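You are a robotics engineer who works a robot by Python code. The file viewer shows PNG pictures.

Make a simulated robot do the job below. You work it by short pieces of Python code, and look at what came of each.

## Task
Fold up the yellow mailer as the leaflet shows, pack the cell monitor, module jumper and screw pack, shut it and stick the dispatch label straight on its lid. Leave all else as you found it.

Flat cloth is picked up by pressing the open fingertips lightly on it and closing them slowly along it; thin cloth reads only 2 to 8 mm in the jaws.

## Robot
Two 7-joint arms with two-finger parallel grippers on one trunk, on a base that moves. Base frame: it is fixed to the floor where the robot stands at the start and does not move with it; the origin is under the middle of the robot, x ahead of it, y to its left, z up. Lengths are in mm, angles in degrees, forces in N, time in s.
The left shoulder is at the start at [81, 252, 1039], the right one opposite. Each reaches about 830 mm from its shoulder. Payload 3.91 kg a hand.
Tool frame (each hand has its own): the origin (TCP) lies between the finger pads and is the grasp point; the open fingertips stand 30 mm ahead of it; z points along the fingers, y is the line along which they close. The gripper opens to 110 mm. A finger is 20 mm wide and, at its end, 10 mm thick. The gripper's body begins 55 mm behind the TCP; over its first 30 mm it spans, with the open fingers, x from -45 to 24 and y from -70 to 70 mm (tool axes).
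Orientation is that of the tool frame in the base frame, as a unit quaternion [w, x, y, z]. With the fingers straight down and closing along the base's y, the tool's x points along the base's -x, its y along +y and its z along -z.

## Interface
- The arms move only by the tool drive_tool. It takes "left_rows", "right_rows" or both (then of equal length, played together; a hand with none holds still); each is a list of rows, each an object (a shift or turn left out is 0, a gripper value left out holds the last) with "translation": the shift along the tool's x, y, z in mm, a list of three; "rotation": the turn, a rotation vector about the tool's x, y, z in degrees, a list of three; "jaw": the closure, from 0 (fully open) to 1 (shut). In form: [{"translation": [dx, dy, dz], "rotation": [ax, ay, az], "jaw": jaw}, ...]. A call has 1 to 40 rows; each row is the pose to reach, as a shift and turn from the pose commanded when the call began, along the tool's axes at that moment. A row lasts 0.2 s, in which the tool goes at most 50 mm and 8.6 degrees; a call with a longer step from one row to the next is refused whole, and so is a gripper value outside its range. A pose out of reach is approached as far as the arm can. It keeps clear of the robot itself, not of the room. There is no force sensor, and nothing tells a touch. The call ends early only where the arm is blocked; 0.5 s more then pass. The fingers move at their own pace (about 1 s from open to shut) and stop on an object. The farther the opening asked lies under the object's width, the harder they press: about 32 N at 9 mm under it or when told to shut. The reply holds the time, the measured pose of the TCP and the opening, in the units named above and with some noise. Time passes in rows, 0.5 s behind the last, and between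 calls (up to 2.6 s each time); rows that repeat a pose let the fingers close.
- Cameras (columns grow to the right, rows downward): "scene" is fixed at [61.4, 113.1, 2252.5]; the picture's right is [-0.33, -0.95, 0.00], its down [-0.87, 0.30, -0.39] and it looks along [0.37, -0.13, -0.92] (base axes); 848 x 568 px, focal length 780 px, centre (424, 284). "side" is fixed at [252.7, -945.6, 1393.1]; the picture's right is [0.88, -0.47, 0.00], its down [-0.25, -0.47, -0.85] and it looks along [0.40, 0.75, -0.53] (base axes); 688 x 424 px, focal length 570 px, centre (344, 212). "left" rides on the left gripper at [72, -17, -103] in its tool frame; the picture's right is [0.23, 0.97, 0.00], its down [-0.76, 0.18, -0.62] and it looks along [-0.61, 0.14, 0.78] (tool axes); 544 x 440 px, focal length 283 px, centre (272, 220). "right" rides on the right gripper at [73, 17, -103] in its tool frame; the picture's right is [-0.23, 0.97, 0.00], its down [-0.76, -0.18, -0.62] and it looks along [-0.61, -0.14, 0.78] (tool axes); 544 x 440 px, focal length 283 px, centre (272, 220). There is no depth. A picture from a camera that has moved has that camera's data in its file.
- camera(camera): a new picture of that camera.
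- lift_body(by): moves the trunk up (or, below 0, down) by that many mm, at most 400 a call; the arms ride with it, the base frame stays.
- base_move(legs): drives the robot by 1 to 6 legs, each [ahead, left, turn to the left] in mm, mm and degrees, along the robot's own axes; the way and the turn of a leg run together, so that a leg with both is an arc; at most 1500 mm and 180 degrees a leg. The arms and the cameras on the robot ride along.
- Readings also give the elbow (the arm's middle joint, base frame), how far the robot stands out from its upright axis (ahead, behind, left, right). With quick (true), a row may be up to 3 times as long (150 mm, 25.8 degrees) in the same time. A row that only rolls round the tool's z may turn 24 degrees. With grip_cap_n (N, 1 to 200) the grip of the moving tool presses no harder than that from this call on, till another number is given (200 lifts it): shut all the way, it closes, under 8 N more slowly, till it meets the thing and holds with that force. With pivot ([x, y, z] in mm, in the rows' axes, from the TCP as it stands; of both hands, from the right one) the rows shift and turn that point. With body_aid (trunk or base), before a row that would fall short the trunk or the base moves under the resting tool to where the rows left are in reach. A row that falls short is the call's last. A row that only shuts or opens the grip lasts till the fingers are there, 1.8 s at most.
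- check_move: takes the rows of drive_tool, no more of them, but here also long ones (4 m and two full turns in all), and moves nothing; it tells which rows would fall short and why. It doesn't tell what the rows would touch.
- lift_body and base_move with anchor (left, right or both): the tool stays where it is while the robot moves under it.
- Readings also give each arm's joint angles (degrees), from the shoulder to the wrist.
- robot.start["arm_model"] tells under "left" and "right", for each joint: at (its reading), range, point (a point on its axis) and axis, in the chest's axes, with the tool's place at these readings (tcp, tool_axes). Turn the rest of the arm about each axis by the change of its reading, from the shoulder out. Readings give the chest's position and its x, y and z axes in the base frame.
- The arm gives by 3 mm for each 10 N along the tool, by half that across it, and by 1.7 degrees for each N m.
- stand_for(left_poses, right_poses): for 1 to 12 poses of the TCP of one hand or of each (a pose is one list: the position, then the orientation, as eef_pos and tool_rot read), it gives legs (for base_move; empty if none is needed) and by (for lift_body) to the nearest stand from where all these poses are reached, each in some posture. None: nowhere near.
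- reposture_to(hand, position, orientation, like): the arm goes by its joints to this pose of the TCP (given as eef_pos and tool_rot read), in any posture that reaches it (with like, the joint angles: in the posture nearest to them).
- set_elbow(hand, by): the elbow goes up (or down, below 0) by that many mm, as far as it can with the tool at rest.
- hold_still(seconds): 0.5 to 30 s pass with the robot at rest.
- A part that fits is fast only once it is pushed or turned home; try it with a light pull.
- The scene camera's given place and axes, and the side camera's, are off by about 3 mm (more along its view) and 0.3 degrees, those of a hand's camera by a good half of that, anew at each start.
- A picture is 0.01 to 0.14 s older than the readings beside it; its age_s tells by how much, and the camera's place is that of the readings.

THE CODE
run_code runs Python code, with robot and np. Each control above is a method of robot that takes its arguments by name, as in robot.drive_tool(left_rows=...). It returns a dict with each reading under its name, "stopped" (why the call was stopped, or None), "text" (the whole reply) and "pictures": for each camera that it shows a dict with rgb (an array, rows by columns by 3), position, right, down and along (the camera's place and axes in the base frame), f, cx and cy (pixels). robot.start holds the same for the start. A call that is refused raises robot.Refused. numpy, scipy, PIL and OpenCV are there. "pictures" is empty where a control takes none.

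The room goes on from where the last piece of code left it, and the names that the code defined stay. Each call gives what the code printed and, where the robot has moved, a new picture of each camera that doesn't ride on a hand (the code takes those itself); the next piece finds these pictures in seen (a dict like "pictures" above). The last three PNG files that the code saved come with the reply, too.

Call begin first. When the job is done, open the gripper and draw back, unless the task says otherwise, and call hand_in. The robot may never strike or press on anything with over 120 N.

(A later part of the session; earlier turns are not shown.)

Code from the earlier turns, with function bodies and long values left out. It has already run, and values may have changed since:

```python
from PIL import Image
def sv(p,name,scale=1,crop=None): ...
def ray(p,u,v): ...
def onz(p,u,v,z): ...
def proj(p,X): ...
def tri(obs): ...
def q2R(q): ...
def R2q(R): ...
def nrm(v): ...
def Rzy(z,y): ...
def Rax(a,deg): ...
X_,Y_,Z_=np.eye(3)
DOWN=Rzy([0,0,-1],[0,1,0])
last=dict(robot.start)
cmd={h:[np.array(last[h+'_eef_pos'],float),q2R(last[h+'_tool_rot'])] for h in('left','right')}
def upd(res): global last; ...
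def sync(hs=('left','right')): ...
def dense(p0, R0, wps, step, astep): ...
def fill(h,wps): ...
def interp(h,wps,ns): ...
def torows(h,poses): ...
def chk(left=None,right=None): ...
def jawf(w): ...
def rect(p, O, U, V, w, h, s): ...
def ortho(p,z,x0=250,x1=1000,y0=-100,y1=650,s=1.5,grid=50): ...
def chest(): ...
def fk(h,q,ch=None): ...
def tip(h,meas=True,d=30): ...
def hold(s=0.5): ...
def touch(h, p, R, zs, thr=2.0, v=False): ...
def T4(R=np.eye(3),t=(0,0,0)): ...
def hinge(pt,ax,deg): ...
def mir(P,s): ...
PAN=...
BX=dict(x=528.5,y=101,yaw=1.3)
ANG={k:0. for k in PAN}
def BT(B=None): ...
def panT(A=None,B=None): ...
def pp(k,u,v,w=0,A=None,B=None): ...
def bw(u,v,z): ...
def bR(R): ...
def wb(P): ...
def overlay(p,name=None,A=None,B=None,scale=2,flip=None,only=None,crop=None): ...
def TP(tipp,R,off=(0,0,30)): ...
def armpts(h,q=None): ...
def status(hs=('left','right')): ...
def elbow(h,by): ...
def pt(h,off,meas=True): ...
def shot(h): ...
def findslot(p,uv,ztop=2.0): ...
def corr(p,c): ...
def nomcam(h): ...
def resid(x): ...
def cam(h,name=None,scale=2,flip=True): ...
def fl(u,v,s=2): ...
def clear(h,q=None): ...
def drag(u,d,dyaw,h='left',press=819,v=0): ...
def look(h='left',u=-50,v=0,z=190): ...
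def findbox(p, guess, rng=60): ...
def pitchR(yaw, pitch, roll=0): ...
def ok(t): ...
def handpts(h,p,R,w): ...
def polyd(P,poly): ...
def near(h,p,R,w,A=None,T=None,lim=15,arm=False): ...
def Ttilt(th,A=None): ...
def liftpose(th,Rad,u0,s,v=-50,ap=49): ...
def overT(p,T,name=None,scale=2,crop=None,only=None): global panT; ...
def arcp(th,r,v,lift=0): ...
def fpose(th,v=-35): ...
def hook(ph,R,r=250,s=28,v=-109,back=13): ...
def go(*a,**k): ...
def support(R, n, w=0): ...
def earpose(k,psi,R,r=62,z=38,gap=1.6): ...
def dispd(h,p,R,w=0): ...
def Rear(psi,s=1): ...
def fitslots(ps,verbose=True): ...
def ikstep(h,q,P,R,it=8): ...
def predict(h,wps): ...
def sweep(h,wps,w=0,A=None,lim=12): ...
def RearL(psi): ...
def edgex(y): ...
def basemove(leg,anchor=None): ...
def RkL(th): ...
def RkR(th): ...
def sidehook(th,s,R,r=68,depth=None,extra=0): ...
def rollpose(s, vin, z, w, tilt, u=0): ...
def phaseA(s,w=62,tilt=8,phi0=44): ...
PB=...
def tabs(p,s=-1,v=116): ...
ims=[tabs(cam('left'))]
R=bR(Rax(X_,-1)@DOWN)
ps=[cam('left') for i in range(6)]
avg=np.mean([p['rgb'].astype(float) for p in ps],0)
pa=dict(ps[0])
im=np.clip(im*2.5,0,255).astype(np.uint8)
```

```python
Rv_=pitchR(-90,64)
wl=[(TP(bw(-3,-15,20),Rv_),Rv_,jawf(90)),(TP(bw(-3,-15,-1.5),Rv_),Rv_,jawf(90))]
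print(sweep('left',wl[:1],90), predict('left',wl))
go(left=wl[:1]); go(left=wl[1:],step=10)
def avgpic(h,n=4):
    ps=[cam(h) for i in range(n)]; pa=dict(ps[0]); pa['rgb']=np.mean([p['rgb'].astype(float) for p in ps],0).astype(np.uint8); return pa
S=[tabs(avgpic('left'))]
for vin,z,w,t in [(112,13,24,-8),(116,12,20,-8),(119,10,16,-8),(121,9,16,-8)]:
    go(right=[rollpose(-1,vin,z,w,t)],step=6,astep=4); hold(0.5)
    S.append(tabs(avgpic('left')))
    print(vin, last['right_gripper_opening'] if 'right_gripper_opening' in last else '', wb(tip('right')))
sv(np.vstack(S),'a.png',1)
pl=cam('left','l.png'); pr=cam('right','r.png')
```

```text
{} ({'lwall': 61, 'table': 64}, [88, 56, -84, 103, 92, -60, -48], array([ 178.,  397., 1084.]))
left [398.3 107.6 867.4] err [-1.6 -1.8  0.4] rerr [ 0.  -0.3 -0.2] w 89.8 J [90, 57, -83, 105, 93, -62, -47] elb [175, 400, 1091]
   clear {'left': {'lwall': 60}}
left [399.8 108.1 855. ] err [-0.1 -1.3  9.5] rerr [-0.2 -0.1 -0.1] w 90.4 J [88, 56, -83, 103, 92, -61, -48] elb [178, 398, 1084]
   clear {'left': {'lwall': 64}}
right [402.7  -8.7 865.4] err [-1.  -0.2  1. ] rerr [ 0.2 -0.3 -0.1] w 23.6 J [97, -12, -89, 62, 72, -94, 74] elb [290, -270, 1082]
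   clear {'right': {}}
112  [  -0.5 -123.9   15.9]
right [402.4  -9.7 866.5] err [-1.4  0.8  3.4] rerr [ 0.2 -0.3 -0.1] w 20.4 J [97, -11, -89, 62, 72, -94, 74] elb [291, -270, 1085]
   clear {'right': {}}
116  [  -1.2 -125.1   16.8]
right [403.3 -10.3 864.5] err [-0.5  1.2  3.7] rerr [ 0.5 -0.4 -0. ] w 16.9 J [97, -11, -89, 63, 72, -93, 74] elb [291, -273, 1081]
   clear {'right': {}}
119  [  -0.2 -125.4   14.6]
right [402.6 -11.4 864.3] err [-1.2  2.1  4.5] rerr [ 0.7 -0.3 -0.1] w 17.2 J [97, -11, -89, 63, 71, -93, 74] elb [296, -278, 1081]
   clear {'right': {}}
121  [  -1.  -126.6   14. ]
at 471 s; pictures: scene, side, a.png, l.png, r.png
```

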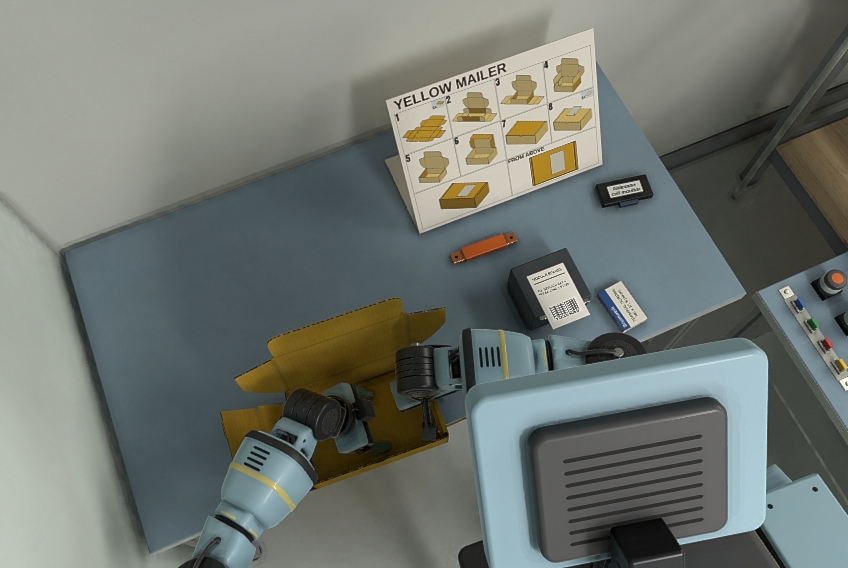

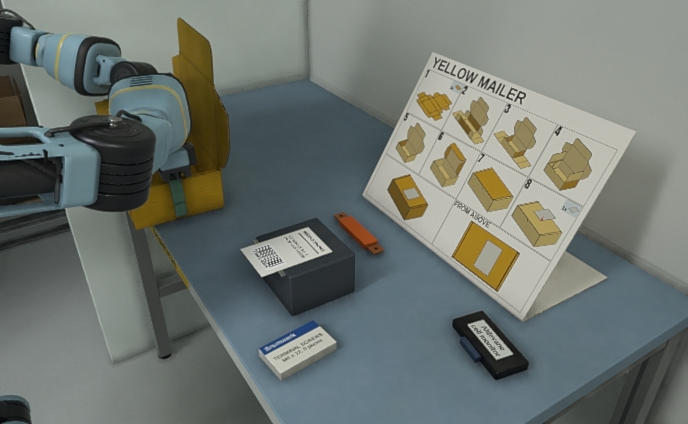

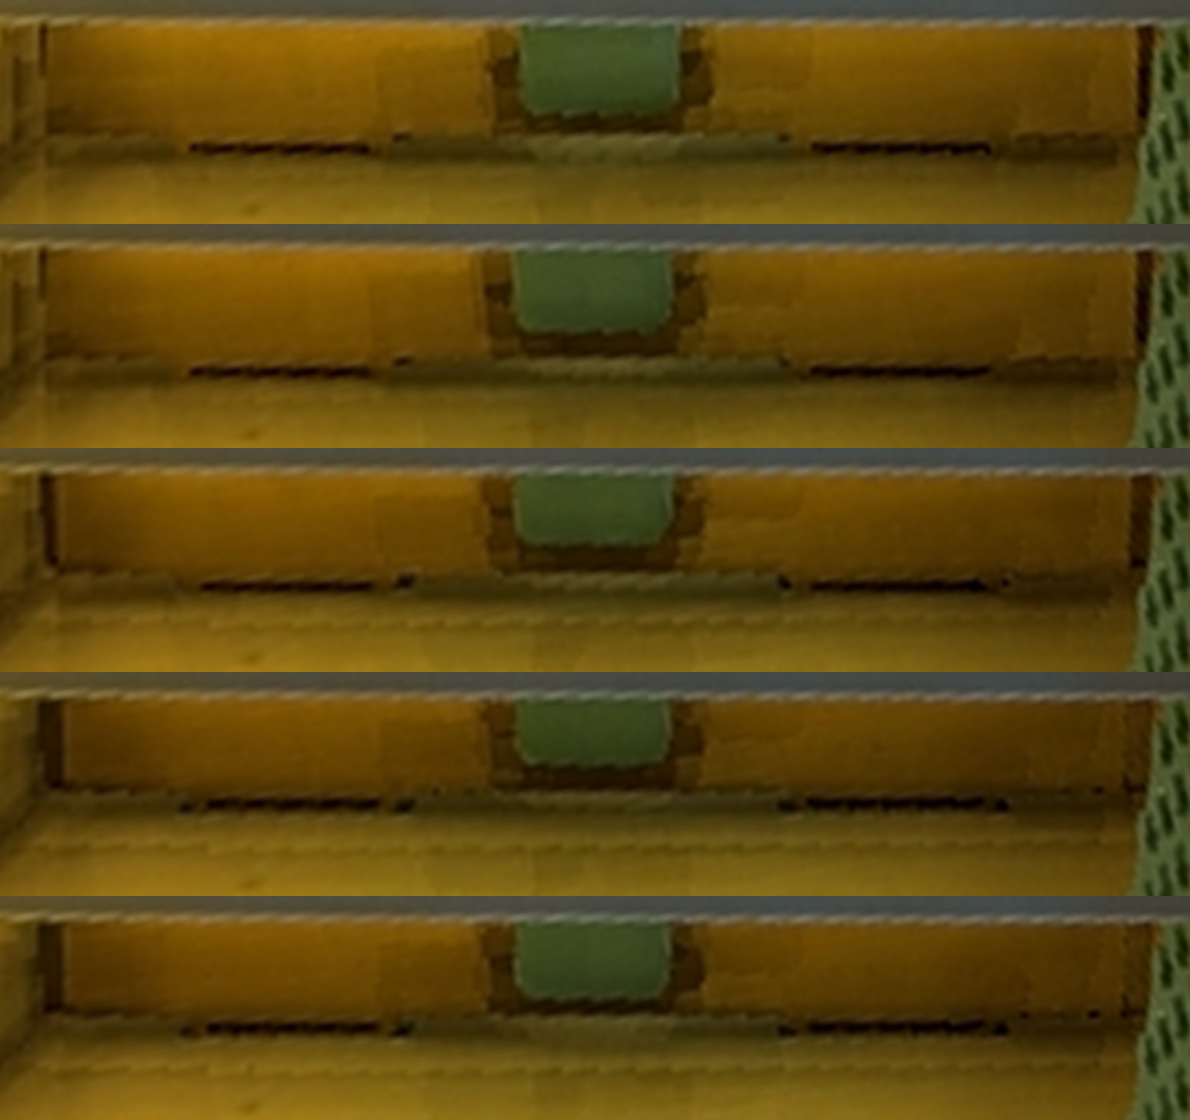

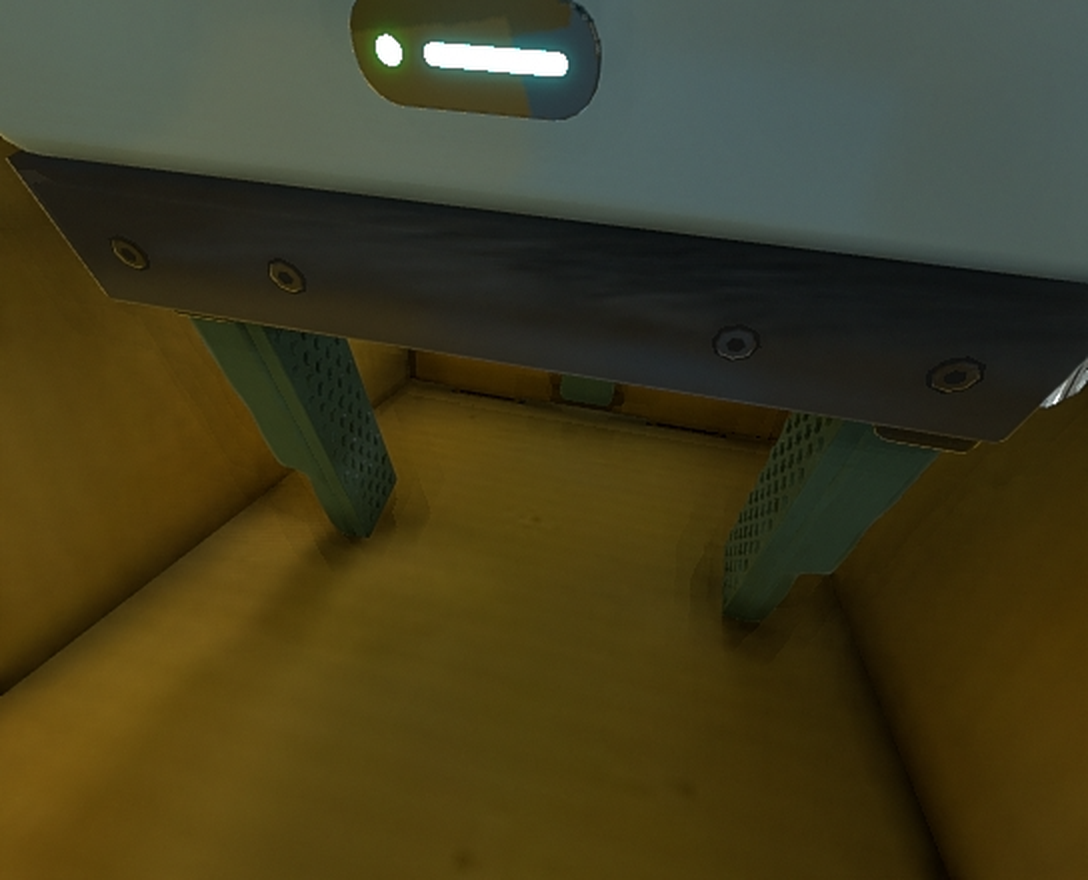

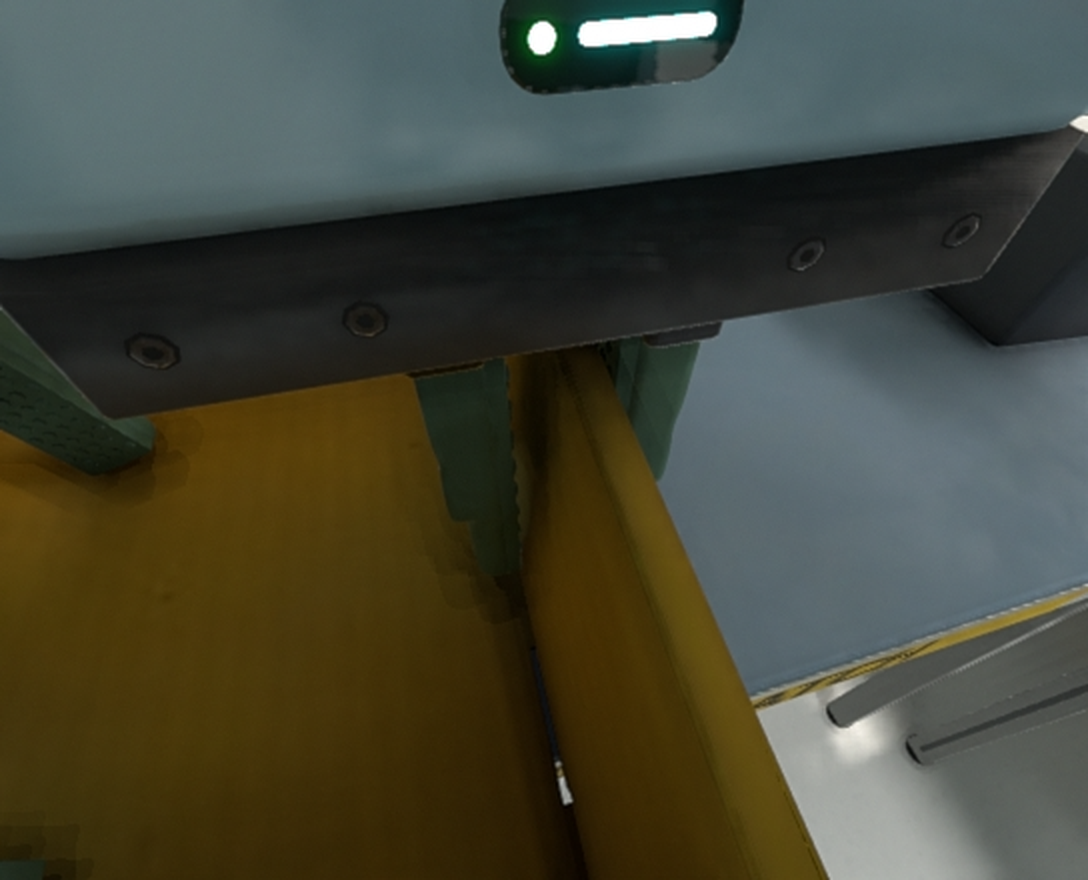

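```python
S=[tabs(avgpic('left'))]
for vin,z,w,t in [(117,11,20,-8),(112,12,26,-8),(104,14,42,-8)]:
    go(right=[rollpose(-1,vin,z,w,t)],step=4,astep=4); hold(0.5)
    S.append(tabs(avgpic('left')))
sv(np.vstack(S),'a.png',1)
pr=cam('right','r.png')
```

```text
right [403.4 -10.6 862.6] err [-0.4  0.9  0.5] rerr [-0.3 -0.2 -0.1] w 20.1 J [97, -11, -90, 62, 72, -94, 74] elb [292, -270, 1081]
   clear {'right': {}}
right [404.3  -9.9 864.7] err [ 0.6 -0.5  1.2] rerr [-0.3 -0.3 -0.1] w 26.3 J [98, -12, -91, 62, 73, -93, 74] elb [293, -269, 1084]
   clear {'right': {}}
right [402.9  -9.8 866. ] err [-0.8 -0.4 -0.6] rerr [-0.3 -0.3 -0.1] w 42.4 J [98, -11, -90, 63, 73, -93, 74] elb [290, -269, 1088]
   clear {'right': {}}
at 475 s; pictures: scene, side, a.png, r.png
```

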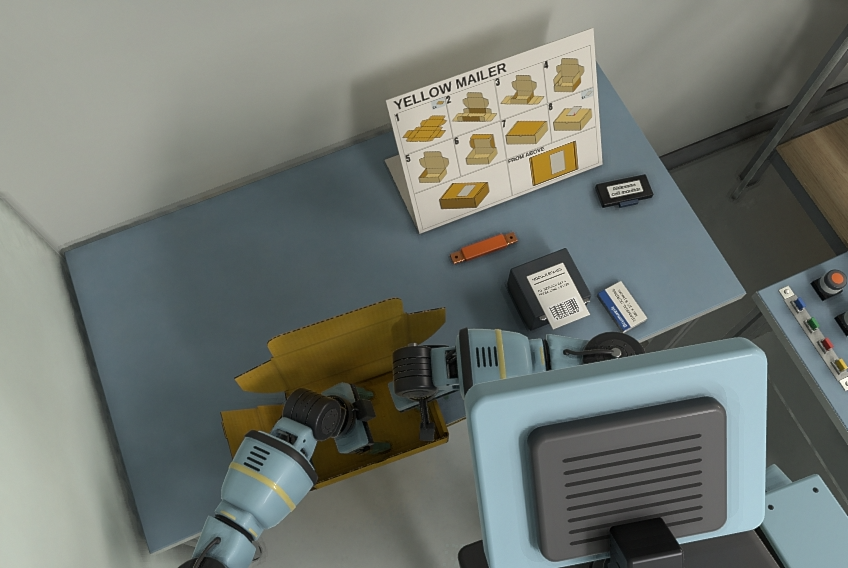

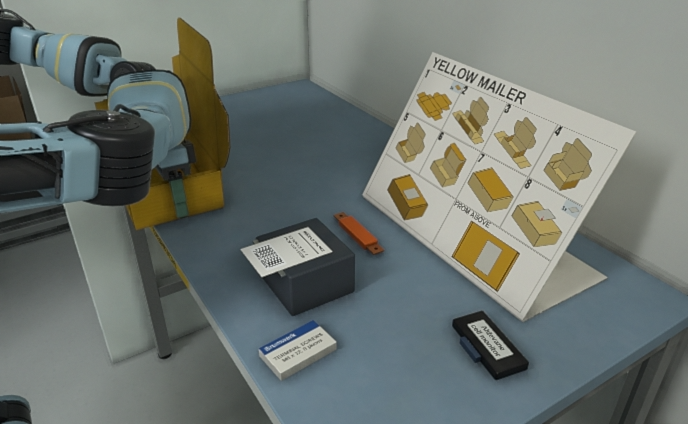

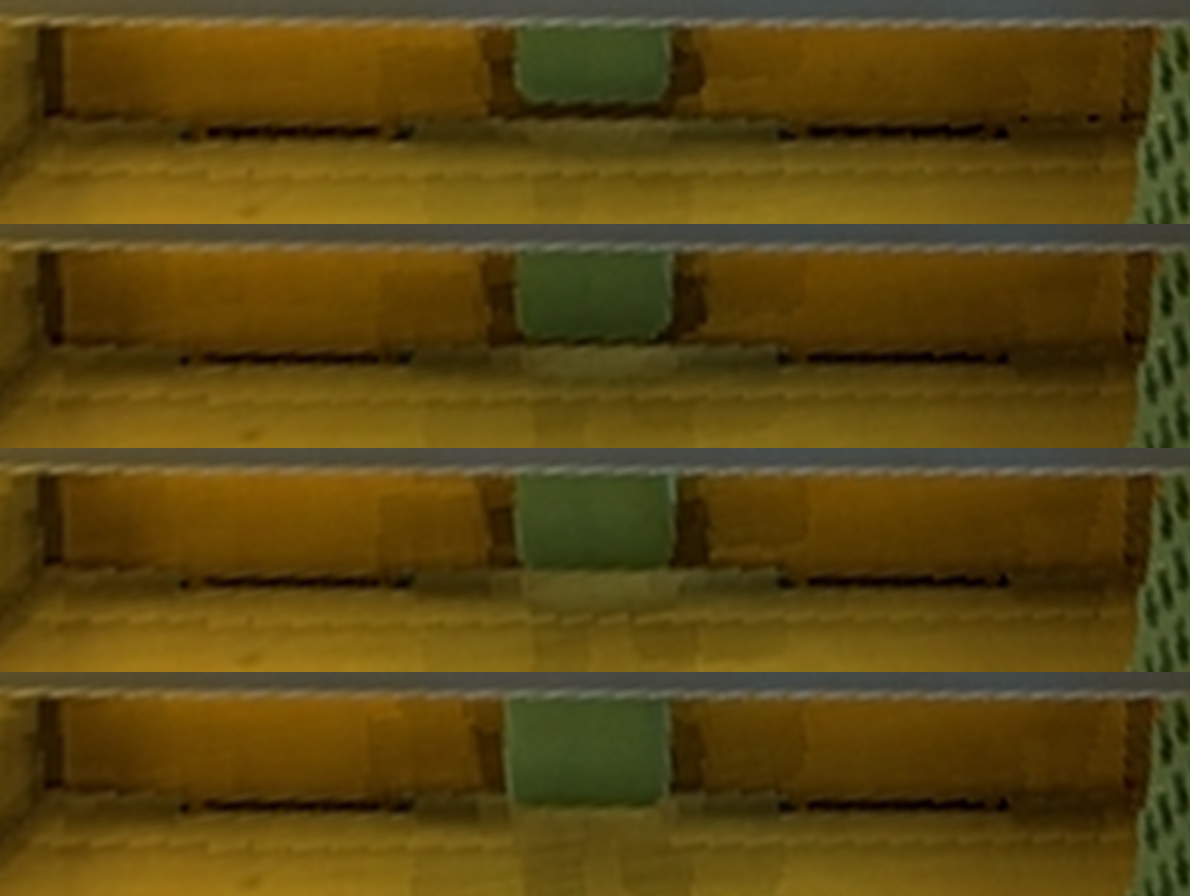

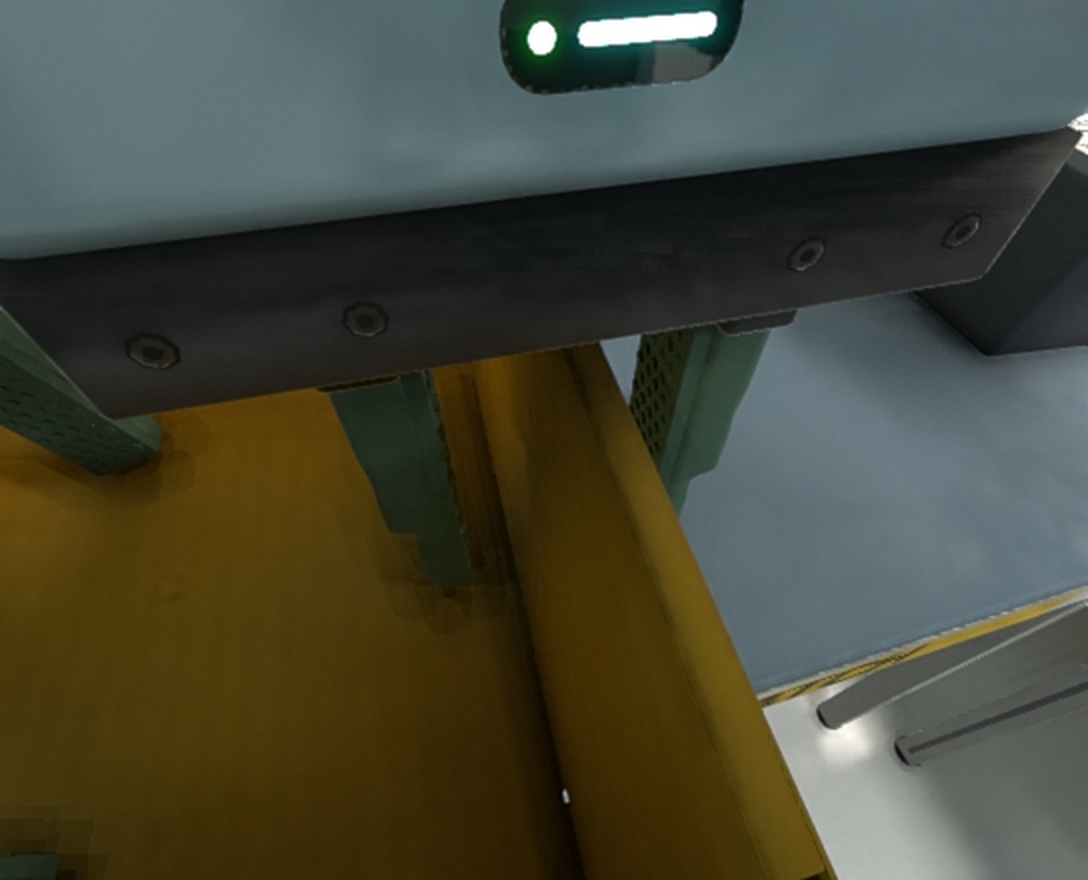

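```python
go(right=[rollpose(-1,101,30,46,0),rollpose(-1,101,110,46,0)],step=15)
pr=cam('right'); overlay(pr,'r.png',only=['base','sideR','spR','inR','front','back'])
pl=avgpic('left'); sv(tabs(pl),'a.png',1)
```

```text
right [403.7 -12.  959.3] err [-0.1  0.8 -0.7] rerr [ 0.   0.  -0.1] w 46.1 J [104, -5, -82, 74, 78, -96, 77] elb [311, -304, 1124]
   clear {'right': {}}
at 477 s; pictures: scene, side, r.png, a.png
```

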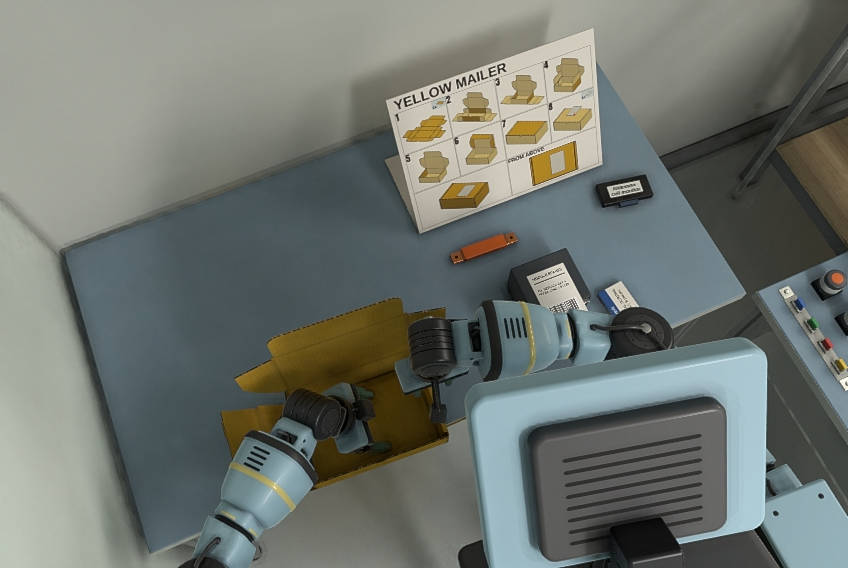

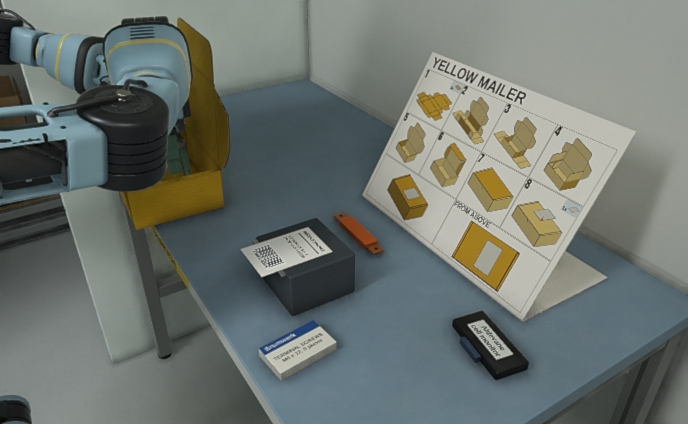

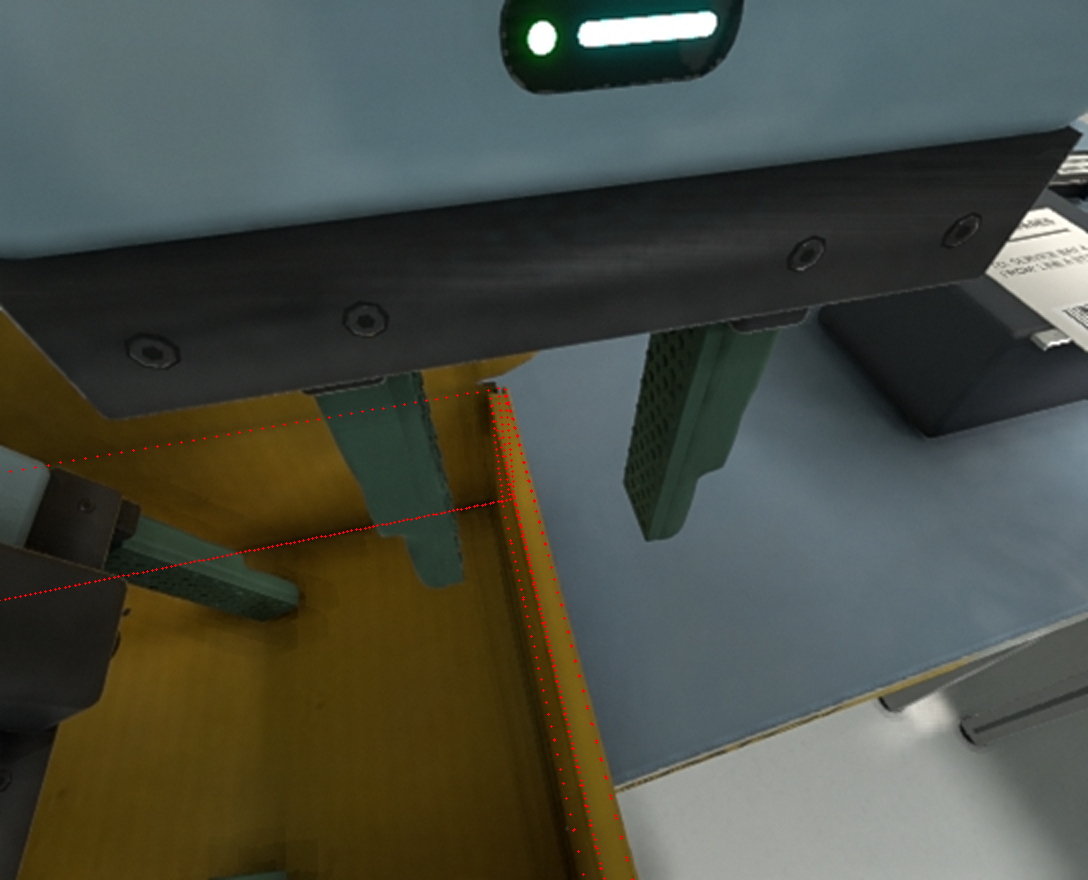

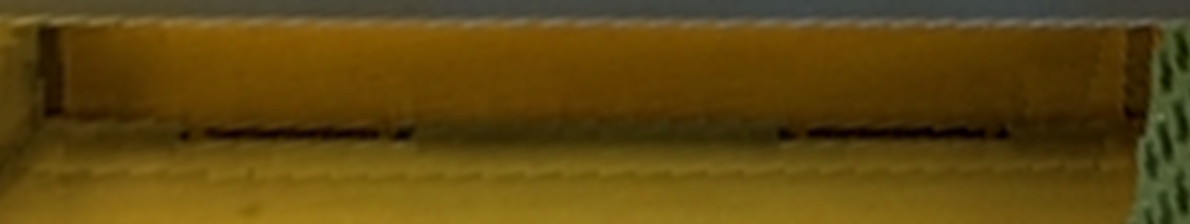

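```python
Rd=bR(DOWN)
go(right=[(TP(bw(0,-118,100),Rd),Rd,1.0)]); hold(0.5)
S=[tabs(avgpic('left'))]
for z in [82,78,74]:
    go(right=[(TP(bw(0,-118,z),Rd),Rd,1.0)],step=5); hold(0.5); print(z,wb(tip('right')))
    S.append(tabs(avgpic('left')))
go(right=[(TP(bw(0,-118,110),Rd),Rd,1.0)],step=10)
S.append(tabs(avgpic('left')))
sv(np.vstack(S),'a.png',1)
```

```text
right [403.6  -6.8 949.4] err [-0.1 -0.  -0.6] rerr [ 0.  -0.3  0.2] w 0.0 J [103, -6, -82, 73, 78, -95, 77] elb [309, -302, 1116]
   clear {'right': {}}
right [404.1  -7.9 931.3] err [ 0.4 -1.1 -0.7] rerr [-0.1 -0.2  0.2] w 0.0 J [102, -6, -83, 72, 76, -94, 77] elb [305, -301, 1109]
   clear {'right': {}}
82 [   0.5 -119.3   81.3]
right [401.2  -6.6 930.9] err [-2.5  0.2  2.9] rerr [ 0.1 -0.3  0.2] w 0.0 J [101, -6, -83, 72, 76, -94, 77] elb [306, -302, 1106]
   clear {'right': {}}
78 [  -2.3 -117.8   80.8]
right [401.2  -6.5 930.4] err [-2.5  0.3  6.4] rerr [ 0.1 -0.3  0.2] w 0.0 J [101, -6, -83, 72, 76, -94, 76] elb [306, -302, 1106]
   clear {'right': {}}
74 [  -0.6 -118.2   81.1]
right [403.5  -7.2 960. ] err [-0.2 -0.4  0. ] rerr [-0.1 -0.3  0. ] w 0.0 J [104, -6, -82, 73, 79, -96, 77] elb [310, -303, 1128]
   clear {'right': {}}
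at 484 s; pictures: scene, side, a.png
```

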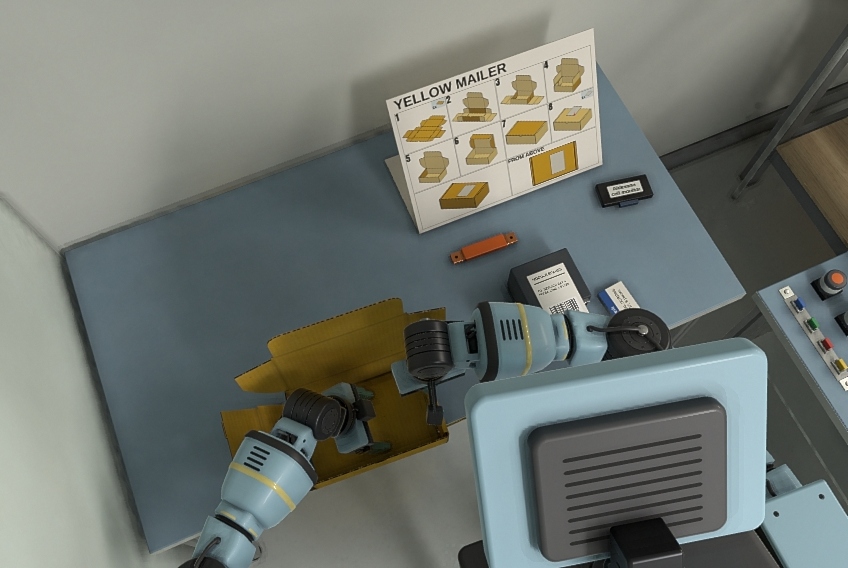

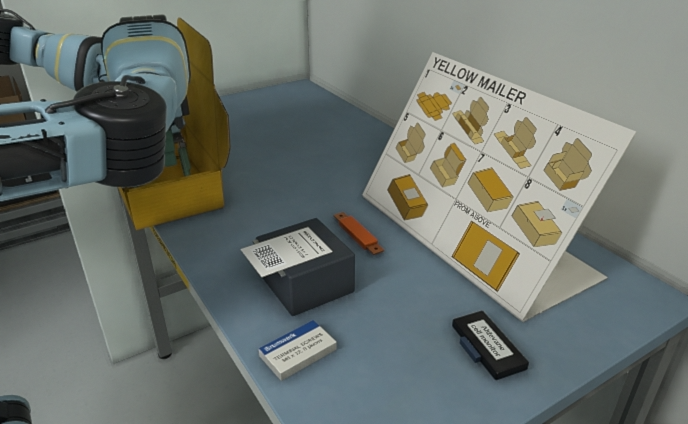

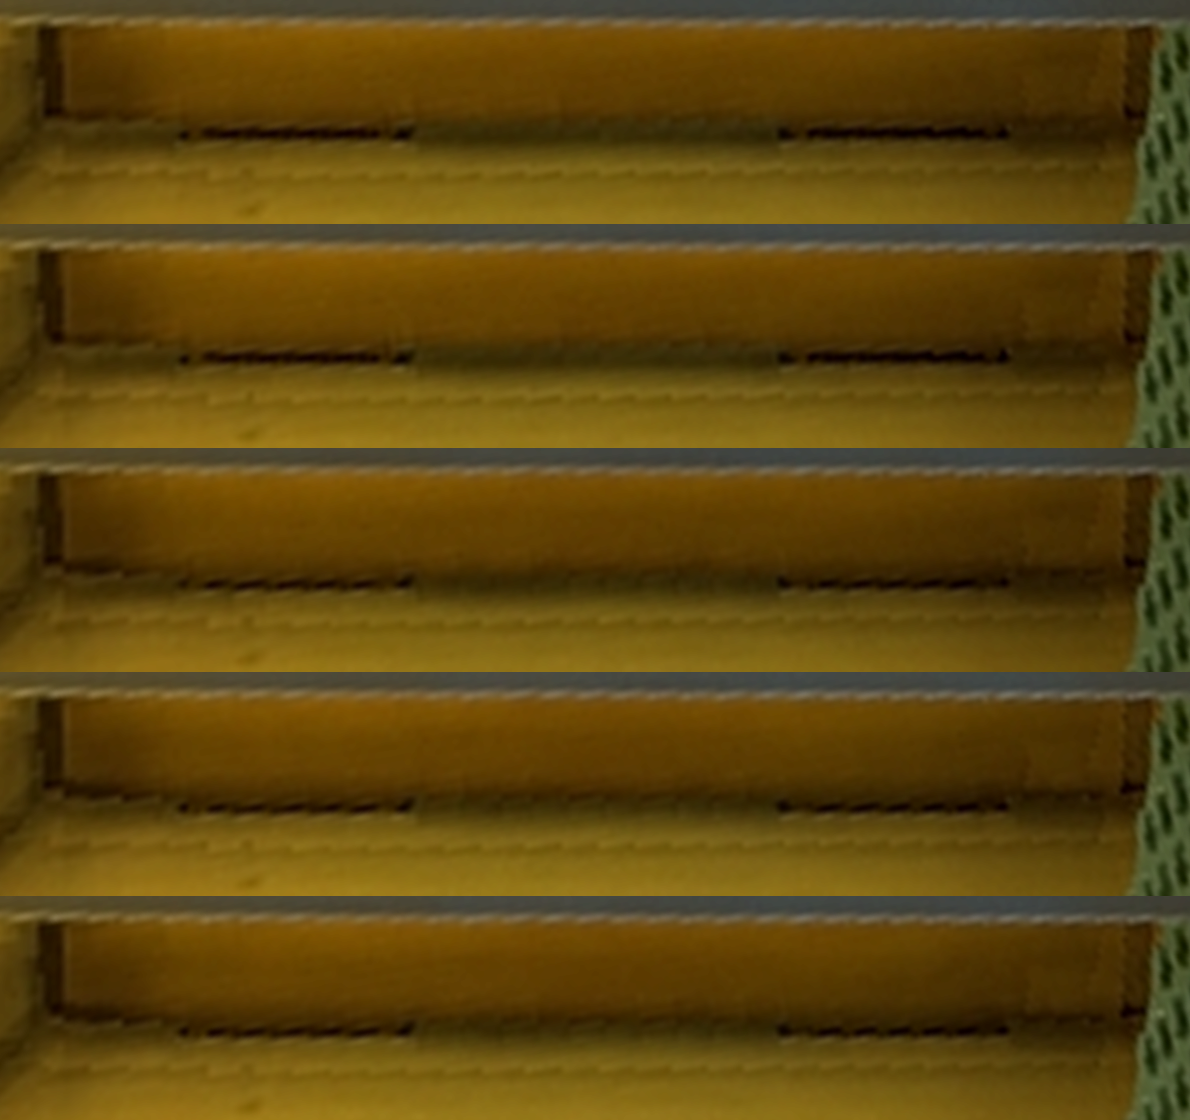

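```python
Rd=bR(DOWN)
pa=phaseA(1)
wl=[(TP(bw(-3,-15,150),Rv_),Rv_,jawf(62)),(TP(bw(0,120,200),Rd),Rd,jawf(62)),rollpose(1,pa[0][2][0][1]-BX['y']+20,190,62,8)]
print(predict('left',wl))
print(predict('left',wl+[p[2] for p in pa[:1]]))
print(predict('left',wl+[p[2] for p in pa]))
print([ (p[0],p[1],wb(p[2][0]).round()) for p in pa])
print(chk(left=wl+[p[2] for p in pa[:3]]))
```

```text
({'lwall': 1}, [113, 76, -80, 78, 96, -99, 3], array([  96.,  455., 1176.]))
({'lwall': 1}, [103, 76, -85, 88, 96, -84, 12], array([  95.,  455., 1155.]))
({'lwall': 1}, [103, 64, -86, 106, 90, -80, 41], array([ 153.,  426., 1142.]))
[(44, 0, array([  0., 283., 121.])), (50, 0, array([  0., 271., 133.])), (56, 0, array([  0., 257., 143.])), (62, 0, array([  0., 243., 151.])), (68, 0, array([  0., 228., 158.])), (74, 0, array([  0., 213., 164.])), (80, 0, array([  0., 196., 168.])), (86, 0, array([  0., 180., 170.])), (90, 0, array([  0., 169., 170.])), (90, 10, array([  0., 159., 168.])), (90, 20, array([  0., 148., 165.])), (90, 30, array([  0., 139., 159.])), (90, 40, array([  0., 131., 152.])), (90, 50, array([  0., 124., 144.])), (90, 60, array([  0., 119., 136.])), (90, 70, array([  0., 115., 127.])), (90, 80, array([  0., 110., 117.])), (90, 90, array([  0., 107., 108.]))]
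every row is in reach
at 484 s; pictures: scene, side
```

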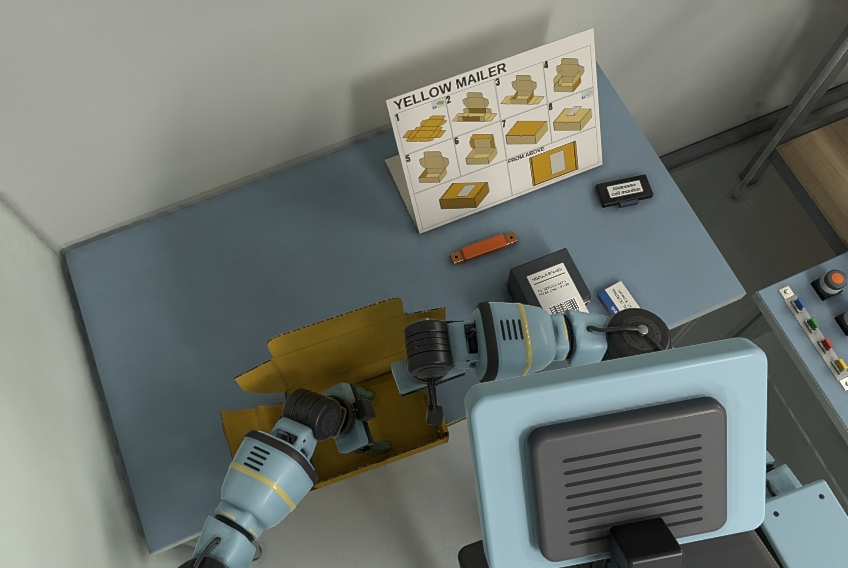

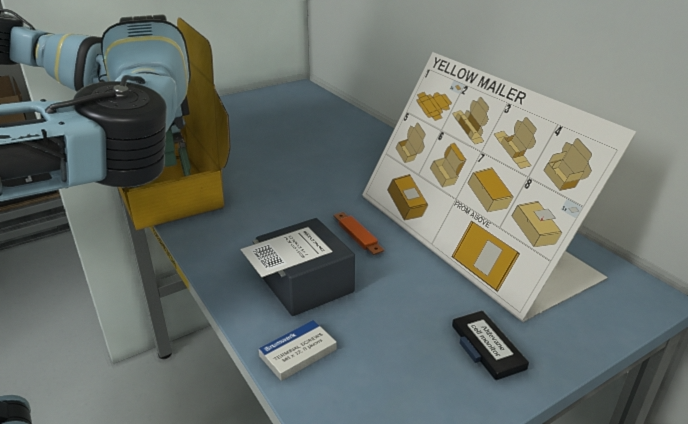

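```python
go(left=[(TP(bw(-3,-15,20),Rv_),Rv_,jawf(90))],step=10)
Rd=bR(DOWN)
Rl=pitchR(-90,80)
wl=[(TP(bw(-10,0,130),Rv_),Rv_,jawf(62)),(TP(bw(-30,60,200),Rl),Rl,jawf(62))]
print(sweep('left',wl,90),predict('left',wl))
go(left=wl)
go(right=[(TP(bw(0,-121.5,110),Rd),Rd,jawf(40)),(TP(bw(0,-121.5,108),Rd),Rd,jawf(40))]);hold(0.5)
go(right=[(TP(bw(0,-121.5,35),Rd),Rd,jawf(40))],step=15)
go(right=[(None,None,1.0)],grip_cap_n=12); hold(1)
status()
pr=cam('right','r.png')
```

```text
left [399.6 108.5 867.8] err [-0.3 -0.9  0.8] rerr [ 0.1 -0.4 -0.2] w 89.6 J [90, 57, -84, 105, 93, -62, -47] elb [175, 404, 1096]
   clear {'left': {'lwall': 59}}
{} ({'lwall': 39}, [112, 64, -77, 114, 101, -93, -38], array([ 160.,  425., 1175.]))
left [ 373.1  173.7 1051.1] err [ 0.7 -2.5  1.6] rerr [-0.1 -0.2  0. ] w 61.6 J [111, 64, -76, 114, 100, -94, -37] elb [161, 423, 1172]
   clear {'left': {'lwall': 39}}
right [403.3  -9.7 958. ] err [-0.4  0.6  0. ] rerr [-0.1 -0.2  0. ] w 40.0 J [104, -6, -82, 74, 79, -96, 77] elb [311, -304, 1126]
   clear {'right': {}}
right [402.6 -11.1 885.2] err [-1.1 -0.8  0.2] rerr [-0.1 -0.2  0.2] w 40.0 J [98, -6, -86, 71, 73, -90, 76] elb [301, -303, 1082]
   clear {'right': {}}
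right [402.6 -11.2 885.3] err [-1.1 -0.9  0.3] rerr [ 0.  -0.2  0.2] w 9.1 J [97, -6, -86, 71, 73, -90, 76] elb [301, -303, 1082]
   clear {'right': {}}
left [ 371.3  176.1 1049.6] err [-1.1 -0.1  0.1] rerr [-0.2 -0.1 -0. ] w 61.6 J [111, 64, -76, 114, 100, -93, -37] elb [158, 423, 1170]
right [402.6 -11.2 885.3] err [-1.1 -0.9  0.3] rerr [ 0.  -0.2  0.2] w 9.1 J [97, -6, -86, 71, 73, -90, 76] elb [299, -300, 1083]
   clear {'left': {'lwall': 39}, 'right': {}}
at 493 s; pictures: scene, side, r.png
```

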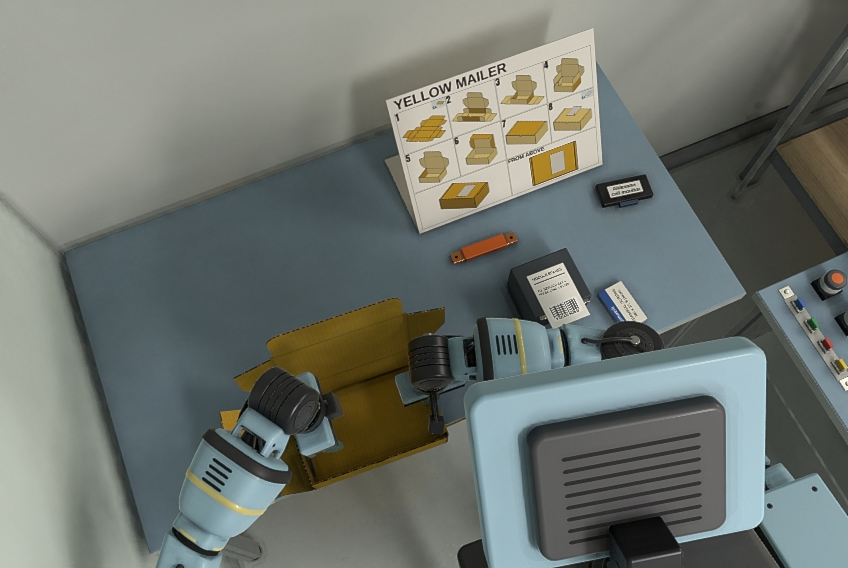

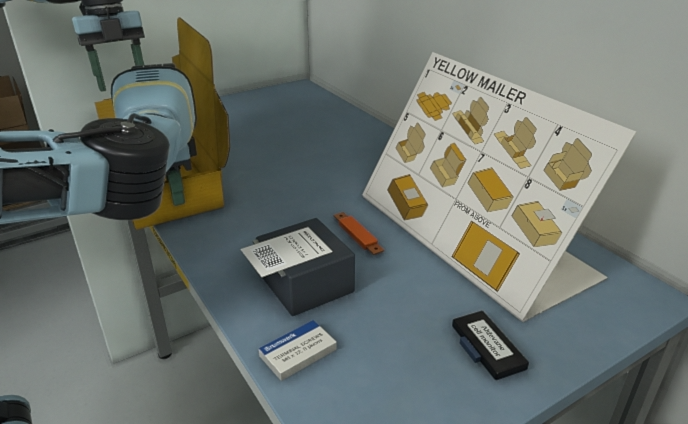

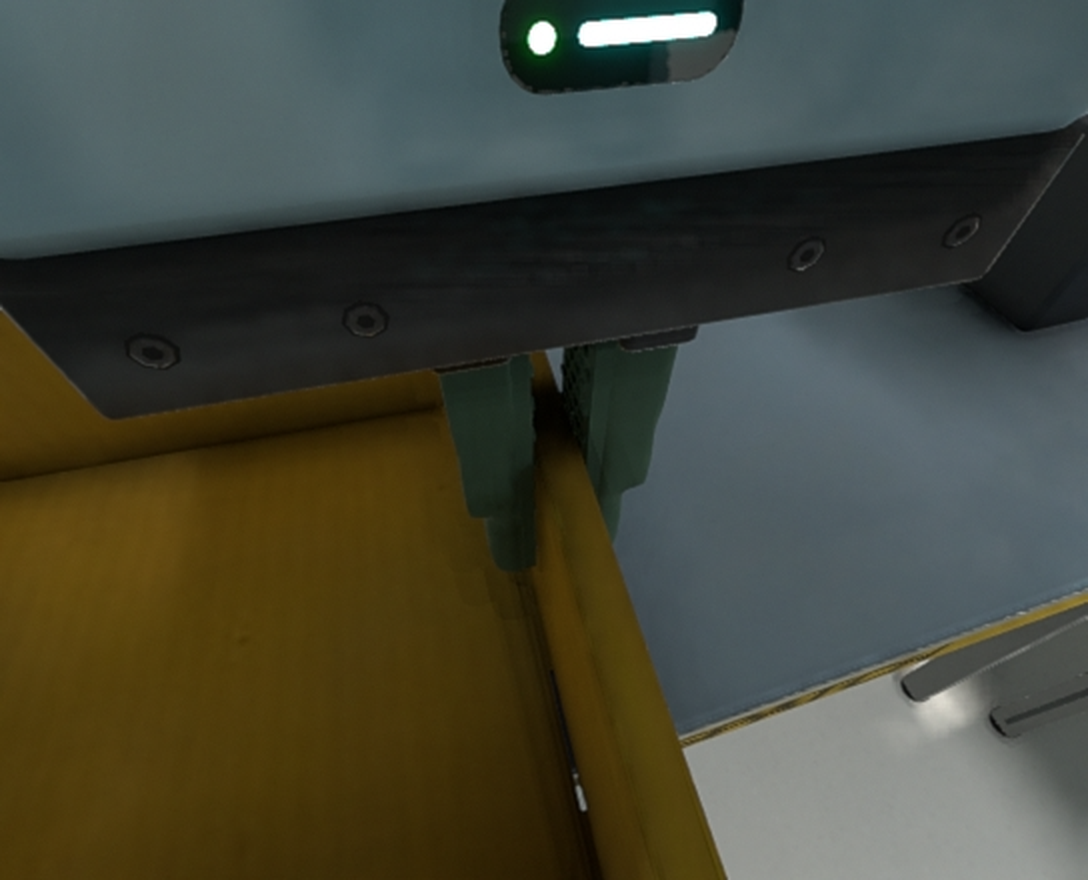

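```python
P0,R0=cmd['right'][0].copy(),cmd['right'][1].copy()
D=np.array([50,-95,0.])
wr=[(P0+[0,0,2],R0,None),(P0+D+[0,0,2],R0,None),(P0+D,R0,None)]
print(predict('right',wr))
go(right=wr,step=10)
BX['x']+=D[0]; BX['y']+=D[1]
go(right=[(None,None,jawf(40))],grip_cap_n=200); hold(0.5)
go(right=[(P0+D+[0,0,90],R0,None)],step=20)
pl=cam('left'); pr=cam('right')
overlay(pl,'l.png');overlay(pr,'r.png')
```

```text
({}, [98, 7, -85, 75, 75, -89, 67], array([ 308., -377., 1087.]))
right [ 454.9 -106.   886.5] err [ 1.2 -0.7  1.5] rerr [ 0.  -0.2  0.2] w 9.1 J [98, 7, -85, 75, 74, -89, 67] elb [305, -375, 1088]
   clear {'right': {}}
right [ 453.4 -104.7  884.8] err [-0.3  0.6 -0.2] rerr [ 0.  -0.2  0.2] w 40.0 J [98, 7, -85, 75, 74, -89, 66] elb [307, -377, 1083]
   clear {'right': {}}
right [ 451.9 -105.2  974.4] err [-1.8  0.1 -0.6] rerr [ 0.  -0.2  0.2] w 40.0 J [106, 8, -80, 78, 80, -97, 69] elb [319, -379, 1132]
   clear {'right': {}}
at 499 s; pictures: scene, side, l.png, r.png
```

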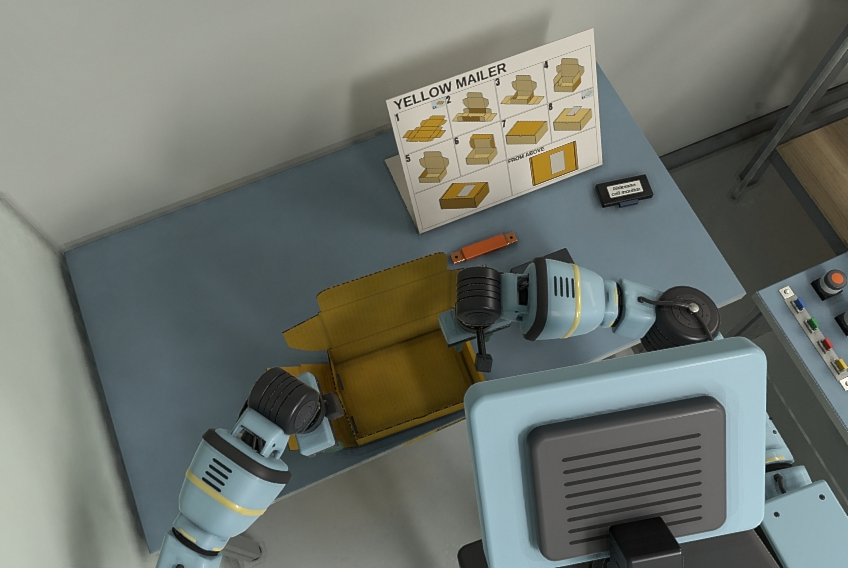

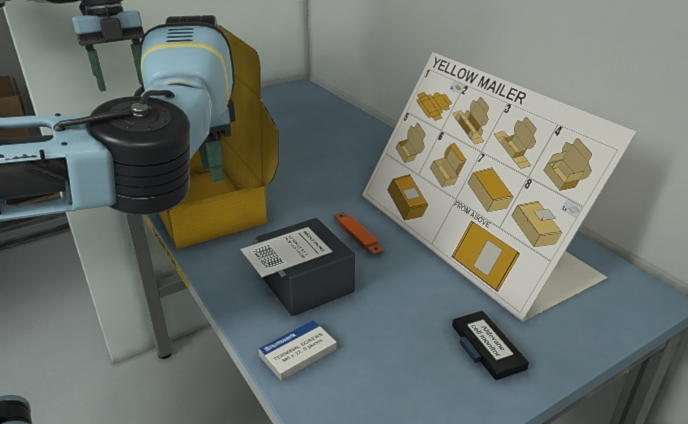

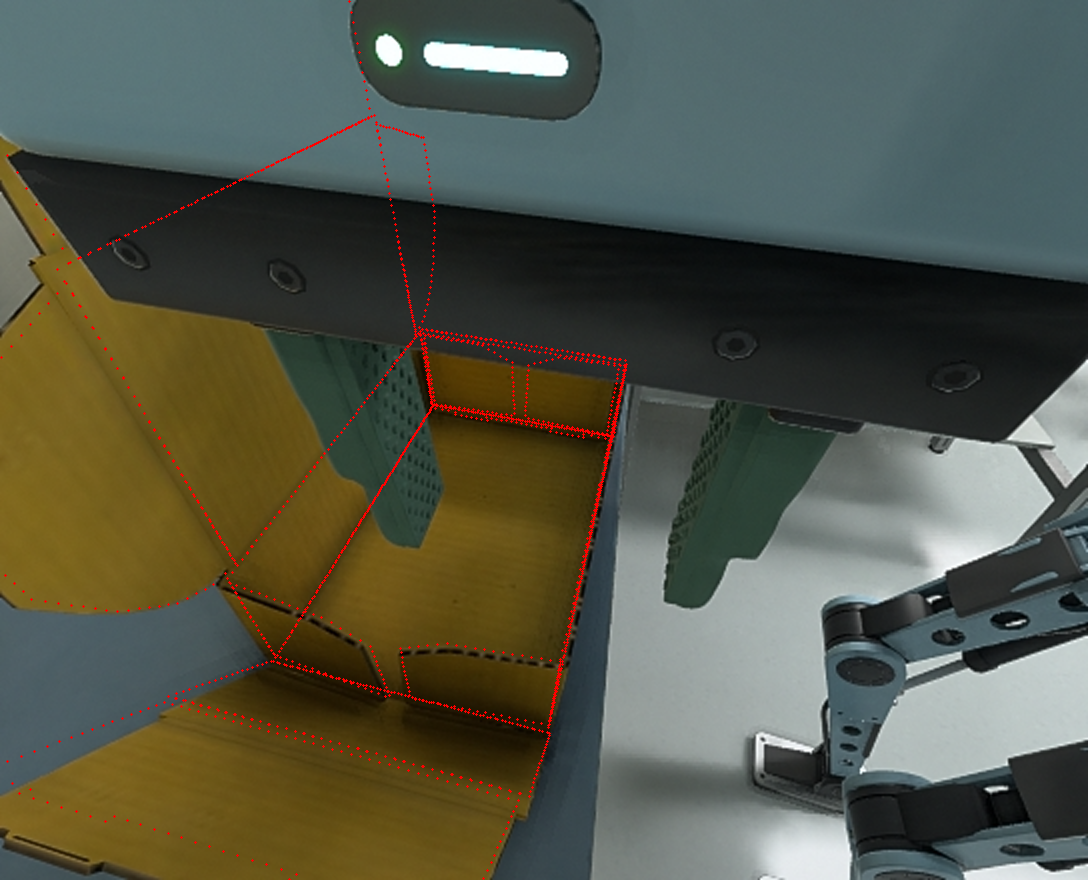

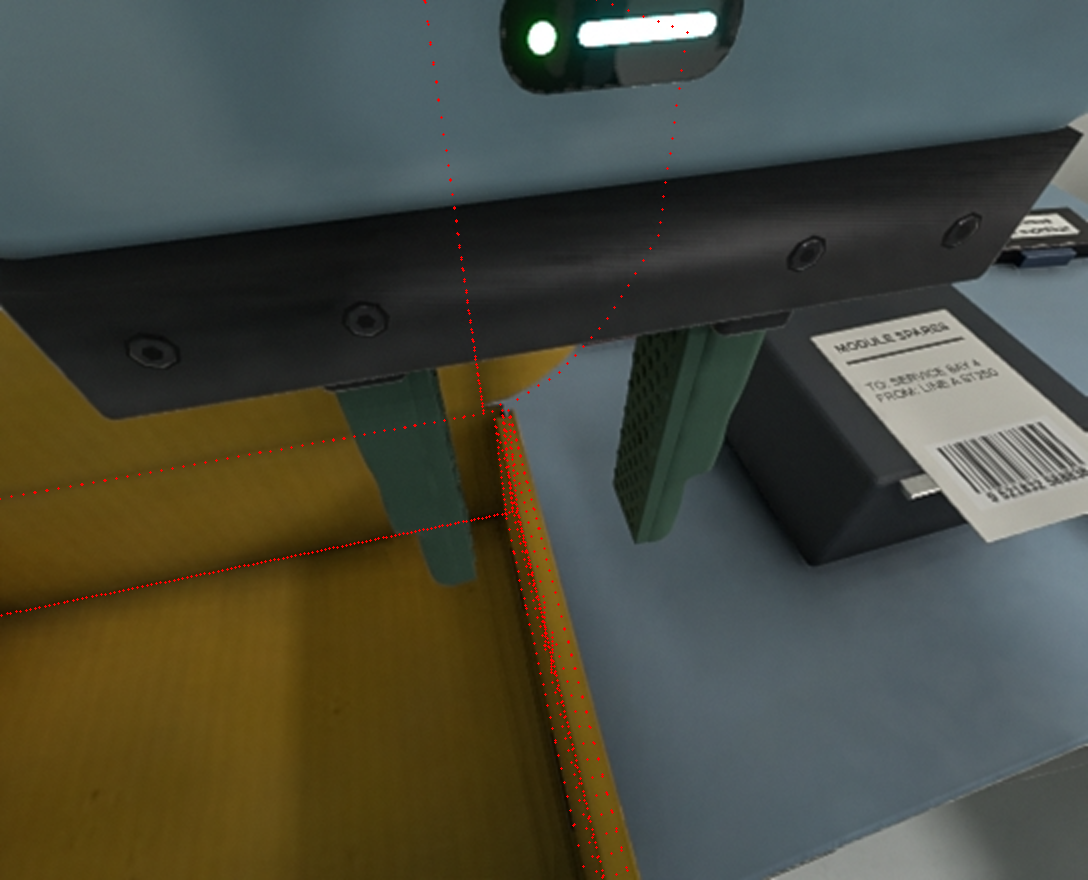

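```python
Rh=pitchR(90,72)
wr=[(TP(bw(-5,-90,130),Rd),Rd,jawf(80)),(TP(bw(-8,-35,110),Rh),Rh,jawf(80)),(TP(bw(-2,-35,20),Rh),Rh,jawf(80))]
print(sweep('right',wr,80),predict('right',wr),chk(right=wr))
go(right=wr)
pr=cam('right'); pl=cam('left'); fitslots([pr])
overlay(pr,'r.png'); overlay(pl,'l.png',A={'sideL':47,'back':85})
```

```text
{} ({}, [95, 4, -84, 70, 78, -72, -26], array([ 302., -356., 1067.])) every row is in reach
right [449.8 -30.2 870.8] err [-1.4 -2.2  2.3] rerr [ 0.1 -0.4  0.1] w 79.8 J [94, 4, -83, 71, 78, -72, -25] elb [302, -358, 1068]
   clear {'right': {}}
no slots
at 503 s; pictures: scene, side, r.png, l.png
```

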